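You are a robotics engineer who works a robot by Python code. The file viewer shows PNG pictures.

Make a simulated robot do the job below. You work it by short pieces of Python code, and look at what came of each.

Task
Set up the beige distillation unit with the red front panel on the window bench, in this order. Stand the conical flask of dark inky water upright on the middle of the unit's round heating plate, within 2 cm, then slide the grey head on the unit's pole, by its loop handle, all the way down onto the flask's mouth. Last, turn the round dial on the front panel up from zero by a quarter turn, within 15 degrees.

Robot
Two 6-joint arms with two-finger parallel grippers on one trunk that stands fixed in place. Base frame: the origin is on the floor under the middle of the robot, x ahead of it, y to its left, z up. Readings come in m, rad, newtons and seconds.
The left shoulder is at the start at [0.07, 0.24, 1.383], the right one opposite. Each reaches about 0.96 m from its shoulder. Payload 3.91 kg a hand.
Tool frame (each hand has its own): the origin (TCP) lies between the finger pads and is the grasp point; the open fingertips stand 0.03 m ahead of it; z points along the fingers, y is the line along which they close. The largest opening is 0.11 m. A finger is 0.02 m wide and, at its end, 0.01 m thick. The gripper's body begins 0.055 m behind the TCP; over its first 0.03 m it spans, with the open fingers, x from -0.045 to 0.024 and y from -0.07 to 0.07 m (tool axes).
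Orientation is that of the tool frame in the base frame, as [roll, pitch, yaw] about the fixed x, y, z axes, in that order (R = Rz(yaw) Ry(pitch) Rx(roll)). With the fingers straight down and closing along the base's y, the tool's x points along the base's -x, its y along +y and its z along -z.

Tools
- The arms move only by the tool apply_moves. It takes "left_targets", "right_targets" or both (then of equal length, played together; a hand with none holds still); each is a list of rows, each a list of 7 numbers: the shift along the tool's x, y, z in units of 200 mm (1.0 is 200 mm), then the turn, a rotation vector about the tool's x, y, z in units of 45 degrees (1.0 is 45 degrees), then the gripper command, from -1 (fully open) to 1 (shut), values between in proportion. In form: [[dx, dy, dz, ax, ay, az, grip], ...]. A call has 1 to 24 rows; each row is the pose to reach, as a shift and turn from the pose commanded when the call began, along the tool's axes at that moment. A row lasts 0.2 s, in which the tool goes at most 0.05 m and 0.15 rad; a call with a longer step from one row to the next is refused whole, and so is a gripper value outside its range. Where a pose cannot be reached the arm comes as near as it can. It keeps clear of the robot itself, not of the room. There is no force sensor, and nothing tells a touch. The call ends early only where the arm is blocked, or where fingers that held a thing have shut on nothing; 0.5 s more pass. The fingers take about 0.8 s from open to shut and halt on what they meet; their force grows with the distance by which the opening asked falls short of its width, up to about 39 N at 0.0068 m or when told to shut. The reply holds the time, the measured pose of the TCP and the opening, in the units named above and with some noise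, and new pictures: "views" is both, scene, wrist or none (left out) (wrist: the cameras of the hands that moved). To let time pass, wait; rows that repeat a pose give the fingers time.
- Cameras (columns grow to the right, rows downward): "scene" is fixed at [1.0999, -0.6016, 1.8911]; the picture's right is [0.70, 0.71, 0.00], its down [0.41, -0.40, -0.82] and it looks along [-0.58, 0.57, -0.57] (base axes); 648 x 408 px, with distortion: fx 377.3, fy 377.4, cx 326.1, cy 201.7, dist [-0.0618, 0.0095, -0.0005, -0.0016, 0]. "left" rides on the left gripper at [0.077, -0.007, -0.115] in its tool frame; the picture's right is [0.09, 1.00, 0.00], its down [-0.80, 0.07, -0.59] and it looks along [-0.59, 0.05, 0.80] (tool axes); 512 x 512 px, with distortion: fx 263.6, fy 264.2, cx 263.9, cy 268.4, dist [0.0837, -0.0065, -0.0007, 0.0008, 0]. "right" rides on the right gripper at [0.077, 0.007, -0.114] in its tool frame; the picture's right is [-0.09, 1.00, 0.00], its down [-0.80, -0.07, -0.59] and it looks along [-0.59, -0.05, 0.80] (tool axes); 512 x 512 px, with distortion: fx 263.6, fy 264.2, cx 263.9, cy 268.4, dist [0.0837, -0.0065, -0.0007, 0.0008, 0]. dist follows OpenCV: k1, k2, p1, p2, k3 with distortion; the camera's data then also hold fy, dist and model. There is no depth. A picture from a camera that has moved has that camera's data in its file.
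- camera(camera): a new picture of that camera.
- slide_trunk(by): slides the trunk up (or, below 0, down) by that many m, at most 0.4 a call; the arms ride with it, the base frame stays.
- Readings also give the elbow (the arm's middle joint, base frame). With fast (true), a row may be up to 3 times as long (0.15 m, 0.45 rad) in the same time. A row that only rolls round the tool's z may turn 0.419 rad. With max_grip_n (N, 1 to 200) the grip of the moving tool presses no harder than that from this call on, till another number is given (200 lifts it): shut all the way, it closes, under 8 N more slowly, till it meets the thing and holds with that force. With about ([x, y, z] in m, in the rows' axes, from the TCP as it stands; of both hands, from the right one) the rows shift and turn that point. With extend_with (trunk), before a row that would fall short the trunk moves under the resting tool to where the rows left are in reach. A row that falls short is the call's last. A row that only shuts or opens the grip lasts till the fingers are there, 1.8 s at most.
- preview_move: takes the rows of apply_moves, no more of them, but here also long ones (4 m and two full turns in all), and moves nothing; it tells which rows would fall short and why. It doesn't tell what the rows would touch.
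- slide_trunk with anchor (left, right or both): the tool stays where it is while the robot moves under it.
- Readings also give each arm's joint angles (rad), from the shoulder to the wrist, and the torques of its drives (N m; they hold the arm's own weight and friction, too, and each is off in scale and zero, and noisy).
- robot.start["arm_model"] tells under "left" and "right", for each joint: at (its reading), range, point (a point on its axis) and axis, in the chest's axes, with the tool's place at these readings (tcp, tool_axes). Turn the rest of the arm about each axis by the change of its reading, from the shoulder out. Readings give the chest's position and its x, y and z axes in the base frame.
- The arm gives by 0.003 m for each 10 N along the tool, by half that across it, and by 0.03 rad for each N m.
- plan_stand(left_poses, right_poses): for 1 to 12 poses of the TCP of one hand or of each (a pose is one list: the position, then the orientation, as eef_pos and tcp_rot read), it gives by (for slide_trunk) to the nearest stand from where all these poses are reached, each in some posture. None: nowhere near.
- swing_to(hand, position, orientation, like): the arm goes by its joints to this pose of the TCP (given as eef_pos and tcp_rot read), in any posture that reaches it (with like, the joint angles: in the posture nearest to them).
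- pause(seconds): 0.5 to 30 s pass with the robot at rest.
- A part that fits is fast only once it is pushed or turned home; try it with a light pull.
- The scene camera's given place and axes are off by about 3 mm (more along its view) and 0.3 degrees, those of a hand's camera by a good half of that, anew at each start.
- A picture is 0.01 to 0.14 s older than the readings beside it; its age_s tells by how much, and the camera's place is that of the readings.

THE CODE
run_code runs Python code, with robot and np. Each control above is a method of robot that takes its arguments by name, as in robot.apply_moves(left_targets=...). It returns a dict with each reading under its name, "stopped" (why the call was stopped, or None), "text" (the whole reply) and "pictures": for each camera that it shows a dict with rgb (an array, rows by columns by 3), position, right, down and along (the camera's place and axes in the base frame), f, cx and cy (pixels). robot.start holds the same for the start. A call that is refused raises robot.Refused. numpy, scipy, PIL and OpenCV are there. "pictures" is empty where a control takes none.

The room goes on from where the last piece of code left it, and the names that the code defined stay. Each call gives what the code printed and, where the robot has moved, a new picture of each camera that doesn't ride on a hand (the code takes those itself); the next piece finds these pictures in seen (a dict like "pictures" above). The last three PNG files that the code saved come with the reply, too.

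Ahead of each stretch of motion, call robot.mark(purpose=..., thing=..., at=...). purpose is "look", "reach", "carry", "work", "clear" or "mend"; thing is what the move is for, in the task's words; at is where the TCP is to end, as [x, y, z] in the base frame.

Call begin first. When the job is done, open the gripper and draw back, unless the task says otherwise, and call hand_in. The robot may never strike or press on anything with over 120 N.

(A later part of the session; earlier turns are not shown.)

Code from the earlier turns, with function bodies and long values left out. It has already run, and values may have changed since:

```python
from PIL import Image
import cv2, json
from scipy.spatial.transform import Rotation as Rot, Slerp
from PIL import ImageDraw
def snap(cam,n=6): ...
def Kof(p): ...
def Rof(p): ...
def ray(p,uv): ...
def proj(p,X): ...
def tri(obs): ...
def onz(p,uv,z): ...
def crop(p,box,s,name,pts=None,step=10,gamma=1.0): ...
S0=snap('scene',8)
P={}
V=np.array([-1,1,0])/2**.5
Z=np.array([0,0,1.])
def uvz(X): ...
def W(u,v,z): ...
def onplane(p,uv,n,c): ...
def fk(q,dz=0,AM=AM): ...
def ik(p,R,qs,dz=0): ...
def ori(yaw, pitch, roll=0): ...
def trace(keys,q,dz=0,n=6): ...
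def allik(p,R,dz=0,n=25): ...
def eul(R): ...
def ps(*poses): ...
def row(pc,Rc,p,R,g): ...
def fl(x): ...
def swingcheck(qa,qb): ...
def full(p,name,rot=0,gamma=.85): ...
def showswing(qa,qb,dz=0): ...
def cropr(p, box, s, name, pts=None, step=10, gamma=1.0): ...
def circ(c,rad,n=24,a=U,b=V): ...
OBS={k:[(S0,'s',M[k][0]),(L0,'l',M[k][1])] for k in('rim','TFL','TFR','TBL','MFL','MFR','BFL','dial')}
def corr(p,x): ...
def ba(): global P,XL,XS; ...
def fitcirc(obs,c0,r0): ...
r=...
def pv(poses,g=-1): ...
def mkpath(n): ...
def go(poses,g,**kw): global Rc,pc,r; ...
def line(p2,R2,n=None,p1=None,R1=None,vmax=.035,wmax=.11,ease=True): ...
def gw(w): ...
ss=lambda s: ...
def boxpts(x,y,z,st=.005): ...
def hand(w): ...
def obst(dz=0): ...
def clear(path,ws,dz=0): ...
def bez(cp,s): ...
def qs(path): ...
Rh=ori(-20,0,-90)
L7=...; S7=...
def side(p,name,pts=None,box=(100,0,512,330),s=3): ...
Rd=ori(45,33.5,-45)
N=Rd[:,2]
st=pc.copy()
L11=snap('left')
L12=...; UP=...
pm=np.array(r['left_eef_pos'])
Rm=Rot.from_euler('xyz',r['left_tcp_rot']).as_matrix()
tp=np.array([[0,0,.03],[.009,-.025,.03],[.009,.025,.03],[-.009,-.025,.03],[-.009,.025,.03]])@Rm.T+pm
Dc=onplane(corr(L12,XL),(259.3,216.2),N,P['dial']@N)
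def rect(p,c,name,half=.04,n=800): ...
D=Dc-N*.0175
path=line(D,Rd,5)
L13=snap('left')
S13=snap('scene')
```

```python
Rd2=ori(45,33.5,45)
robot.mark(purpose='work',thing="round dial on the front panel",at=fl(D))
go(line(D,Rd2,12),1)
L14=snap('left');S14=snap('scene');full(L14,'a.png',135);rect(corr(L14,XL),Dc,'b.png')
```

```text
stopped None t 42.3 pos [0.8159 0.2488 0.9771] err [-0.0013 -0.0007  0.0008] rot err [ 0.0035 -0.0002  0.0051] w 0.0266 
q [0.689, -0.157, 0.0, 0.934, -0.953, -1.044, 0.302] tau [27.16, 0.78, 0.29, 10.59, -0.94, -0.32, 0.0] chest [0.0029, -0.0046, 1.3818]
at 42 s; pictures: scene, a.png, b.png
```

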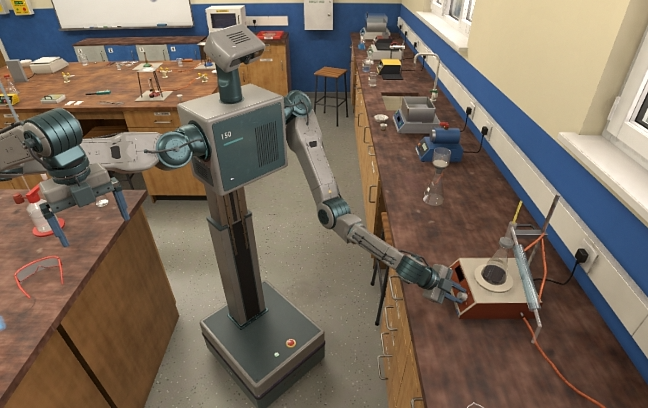

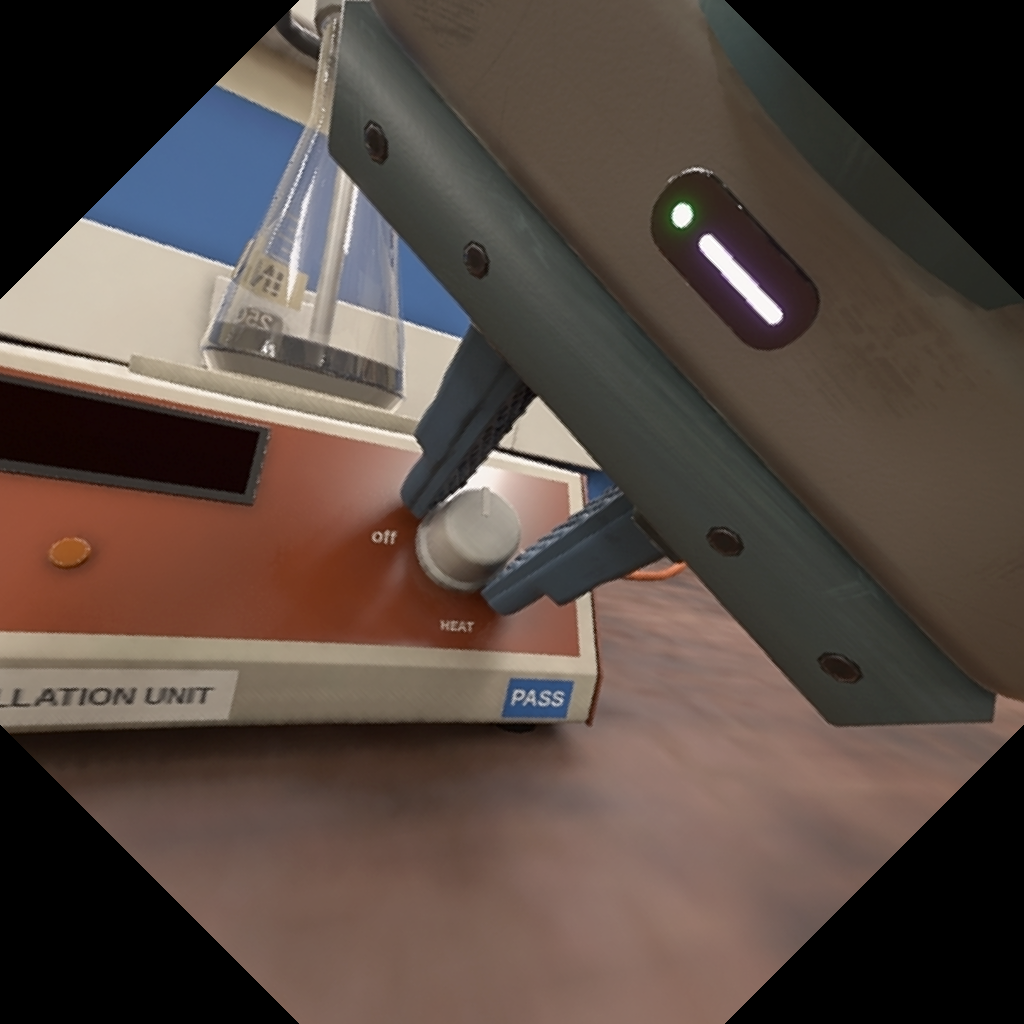

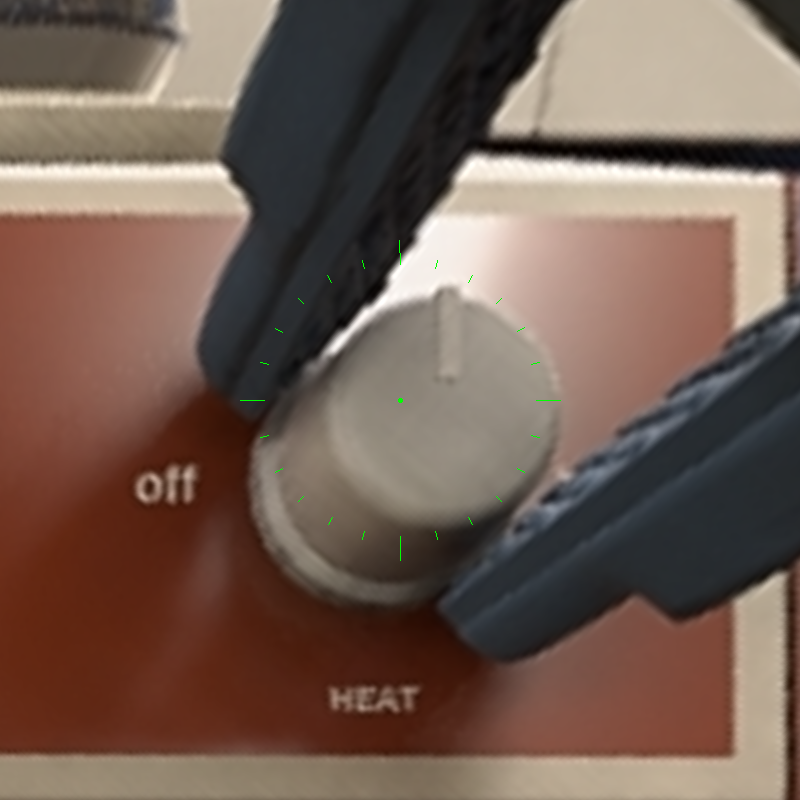

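```python
end=D-N*.15+V*.04+Z*.02
path=[(bez([D,D-N*.08,end],ss(s)),Rd2) for s in np.linspace(0,1,9)[1:]]
t=pv(path)['text'];print(t)
if t.startswith('every'):
    robot.mark(purpose='clear',thing="round dial on the front panel",at=fl(end))
    go([(D,Rd2)]+path,[gw(.055)]+list(np.linspace(gw(.06),-1,8)))
    L15=snap('left');S15=snap('scene');full(L15,'a.png',135);rect(corr(L15,XL),Dc,'b.png')
    Image.fromarray(np.hstack([S0['rgb'][120:350,405:575],S15['rgb'][120:350,405:575]])).resize((1700,1150),Image.BICUBIC).save('c.png')
```

```text
left hand would fall short: row 5, 6, 7, 8 (row 5: the arm would meet the robot's body; short by 0.018 m and 0.0 rad; the last pose is in reach with the trunk moved by -0.35 m; with extend_with the robot looks for a place from which the rows are in reach)
at 42 s; pictures: scene
```

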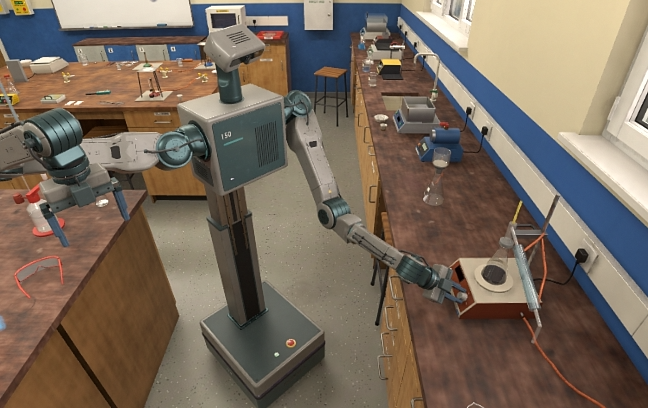

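```python
end=D-N*.14+V*.13+Z*.03
path=[(bez([D,D-N*.07,end],ss(s)),Rd2) for s in np.linspace(0,1,11)[1:]]
ws=np.linspace(.06,.11,10)
t=pv(path)['text'];print(t);print(qs(path));print(clear(path,ws,-.062))
if t.startswith('every'):
    robot.mark(purpose='clear',thing="round dial on the front panel",at=fl(end))
    go([(D,Rd2)]+path,[gw(.055)]+[gw(w) for w in ws])
    L15=snap('left');S15=snap('scene');full(L15,'a.png',135);rect(corr(L15,XL),Dc,'b.png')
    Image.fromarray(np.hstack([S0['rgb'][120:350,405:575],S15['rgb'][120:350,405:575]])).resize((1700,1150),Image.BICUBIC).save('c.png')
```

```text
left hand would fall short: row 7, 8, 9, 10 (row 7: the arm would meet the robot's body; short by 0.034 m and 0.0 rad; the last pose is in reach with the trunk moved by -0.2 m; with extend_with the robot looks for a place from which the rows are in reach)
[[ 0.69 -0.16  0.    0.92 -0.97 -1.05  0.32  0.  ]
 [ 0.67 -0.18  0.    0.97 -0.97 -1.07  0.29  0.  ]
 [ 0.64 -0.19  0.    1.06 -0.96 -1.1   0.25  0.  ]
 [ 0.59 -0.21  0.    1.17 -0.96 -1.14  0.19  0.  ]
 [ 0.53 -0.23  0.    1.3  -0.95 -1.18  0.11  0.  ]
 [ 0.47 -0.25  0.    1.45 -0.94 -1.22  0.04  0.  ]
 [ 0.41 -0.26  0.    1.58 -0.93 -1.25 -0.04  0.  ]
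 [ 0.37 -0.27  0.    1.7  -0.92 -1.29 -0.11  0.  ]
 [ 0.33 -0.27  0.    1.78 -0.91 -1.31 -0.16  0.  ]
 [ 0.32 -0.27  0.    1.81 -0.9  -1.32 -0.17  0.  ]]
{'neck': (0.116, 1), 'body': (0.053, 0), 'cap': (0.134, 0), 'head': (0.147, 0), 'arm': (0.17, 0), 'pole': (0.187, 0), 'bar': (0.207, 0), 'leg': (0.198, 0), 'cond': (0.162, 0), 'bench': (0.03, 0), 'unit': (0.01, 0)}
at 42 s; pictures: scene
```

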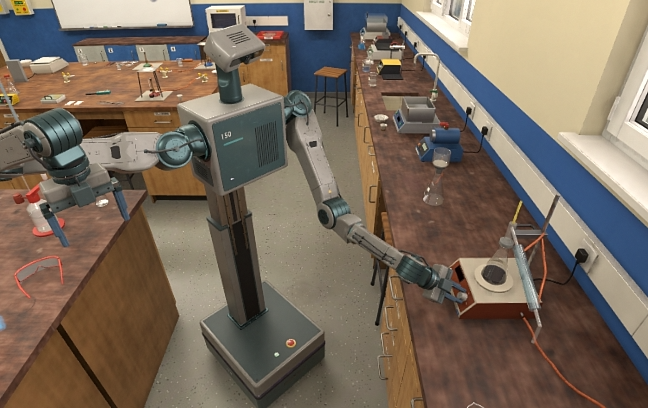

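```python
end=D-N*.13+V*.11+Z*.03
sl=Slerp([0,1],Rot.from_matrix([Rd2,ori(15,28,25)]))
path=[(bez([D,D-N*.06,end],ss(s)),sl(float(ss((s-.2)/.8))).as_matrix()) for s in np.linspace(0,1,13)[1:]]
ws=np.linspace(.06,.11,12)
t=pv(path)['text'];print(t);print(qs(path));c=clear(path,ws,-.062);print(c)
if t.startswith('every') and c['body'][0]>.03 and c['unit'][0]>.005:
    robot.mark(purpose='clear',thing="round dial on the front panel",at=fl(end))
    go([(D,Rd2)]+path,[gw(.055)]+[gw(w) for w in ws])
    L15=snap('left');S15=snap('scene');full(L15,'a.png',155);rect(corr(L15,XL),Dc,'b.png')
    Image.fromarray(np.hstack([S0['rgb'][120:350,405:575],S15['rgb'][120:350,405:575]])).resize((1700,1150),Image.BICUBIC).save('c.png')
```

```text
every row is in reach
[[ 0.7  -0.16  0.    0.91 -0.97 -1.04  0.32  0.  ]
 [ 0.68 -0.17  0.    0.94 -0.97 -1.06  0.31  0.  ]
 [ 0.66 -0.18  0.    1.   -0.96 -1.07  0.28  0.  ]
 [ 0.62 -0.19  0.    1.1  -0.93 -1.08  0.22  0.  ]
 [ 0.56 -0.2   0.    1.22 -0.88 -1.07  0.15  0.  ]
 [ 0.5  -0.2   0.    1.35 -0.81 -1.06  0.07  0.  ]
 [ 0.43 -0.19  0.    1.49 -0.72 -1.05 -0.01  0.  ]
 [ 0.37 -0.18  0.    1.62 -0.62 -1.05 -0.09  0.  ]
 [ 0.32 -0.16  0.    1.73 -0.52 -1.05 -0.15  0.  ]
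 [ 0.28 -0.14  0.    1.82 -0.43 -1.06 -0.19  0.  ]
 [ 0.25 -0.11  0.    1.88 -0.37 -1.07 -0.22  0.  ]
 [ 0.24 -0.1   0.    1.9  -0.34 -1.07 -0.22  0.  ]]
{'neck': (0.116, 2), 'body': (0.052, 0), 'cap': (0.133, 0), 'head': (0.146, 0), 'arm': (0.169, 0), 'pole': (0.185, 0), 'bar': (0.207, 0), 'leg': (0.198, 0), 'cond': (0.161, 0), 'bench': (0.029, 0), 'unit': (0.009, 0)}
stopped None t 45.7 pos [0.6622 0.2516 1.0782] err [-0.0006  0.001   0.0001] rot err [ 0.0021  0.0003 -0.0025] w 0.1097 
q [0.236, -0.101, 0.0, 1.909, -0.337, -1.082, -0.223] tau [16.83, -1.12, 0.53, 10.99, 0.09, 0.46, 0.03] chest [0.0022, -0.0014, 1.3815]
at 46 s; pictures: scene, a.png, b.png, c.png
```

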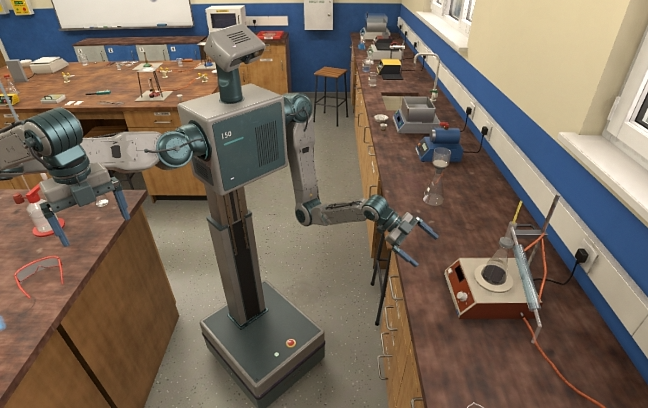

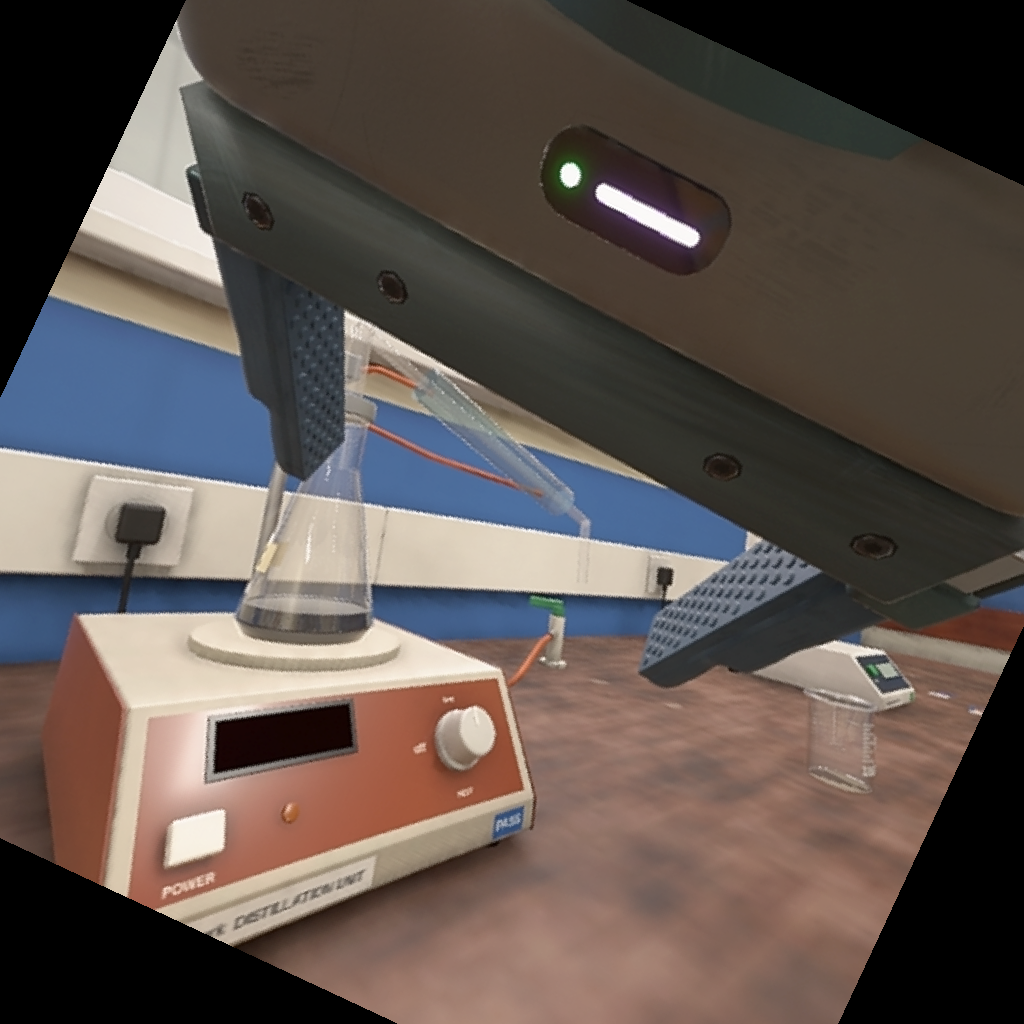

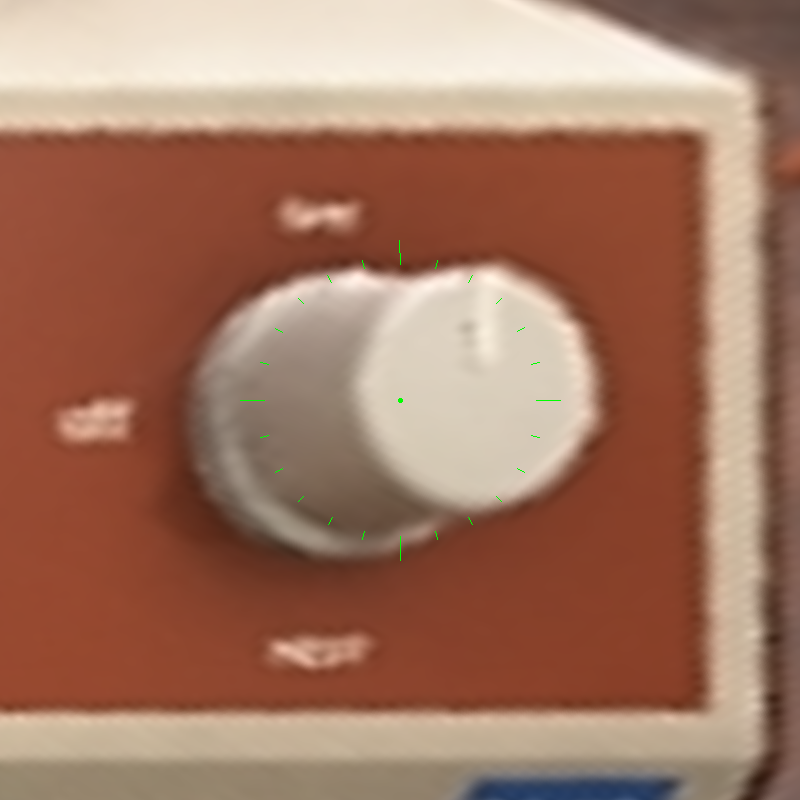

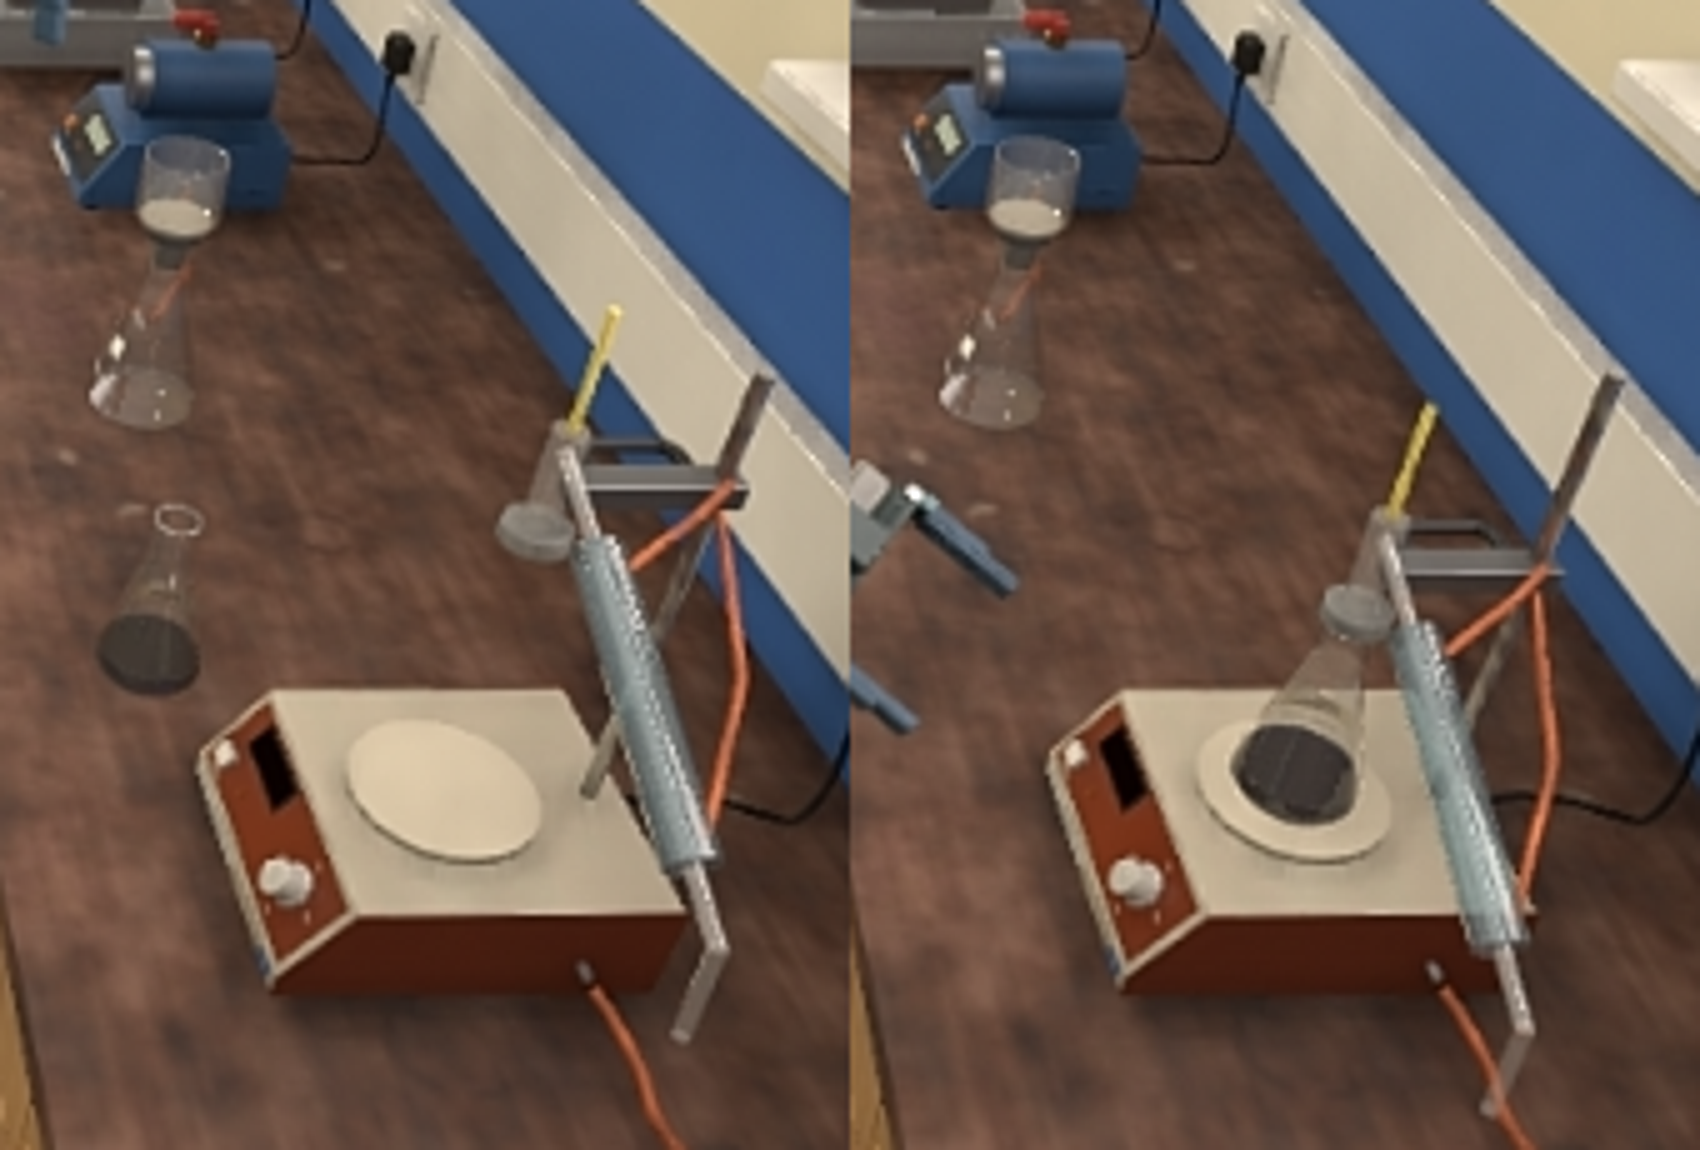

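Request:
hand_in()

```text
Handed in.
```

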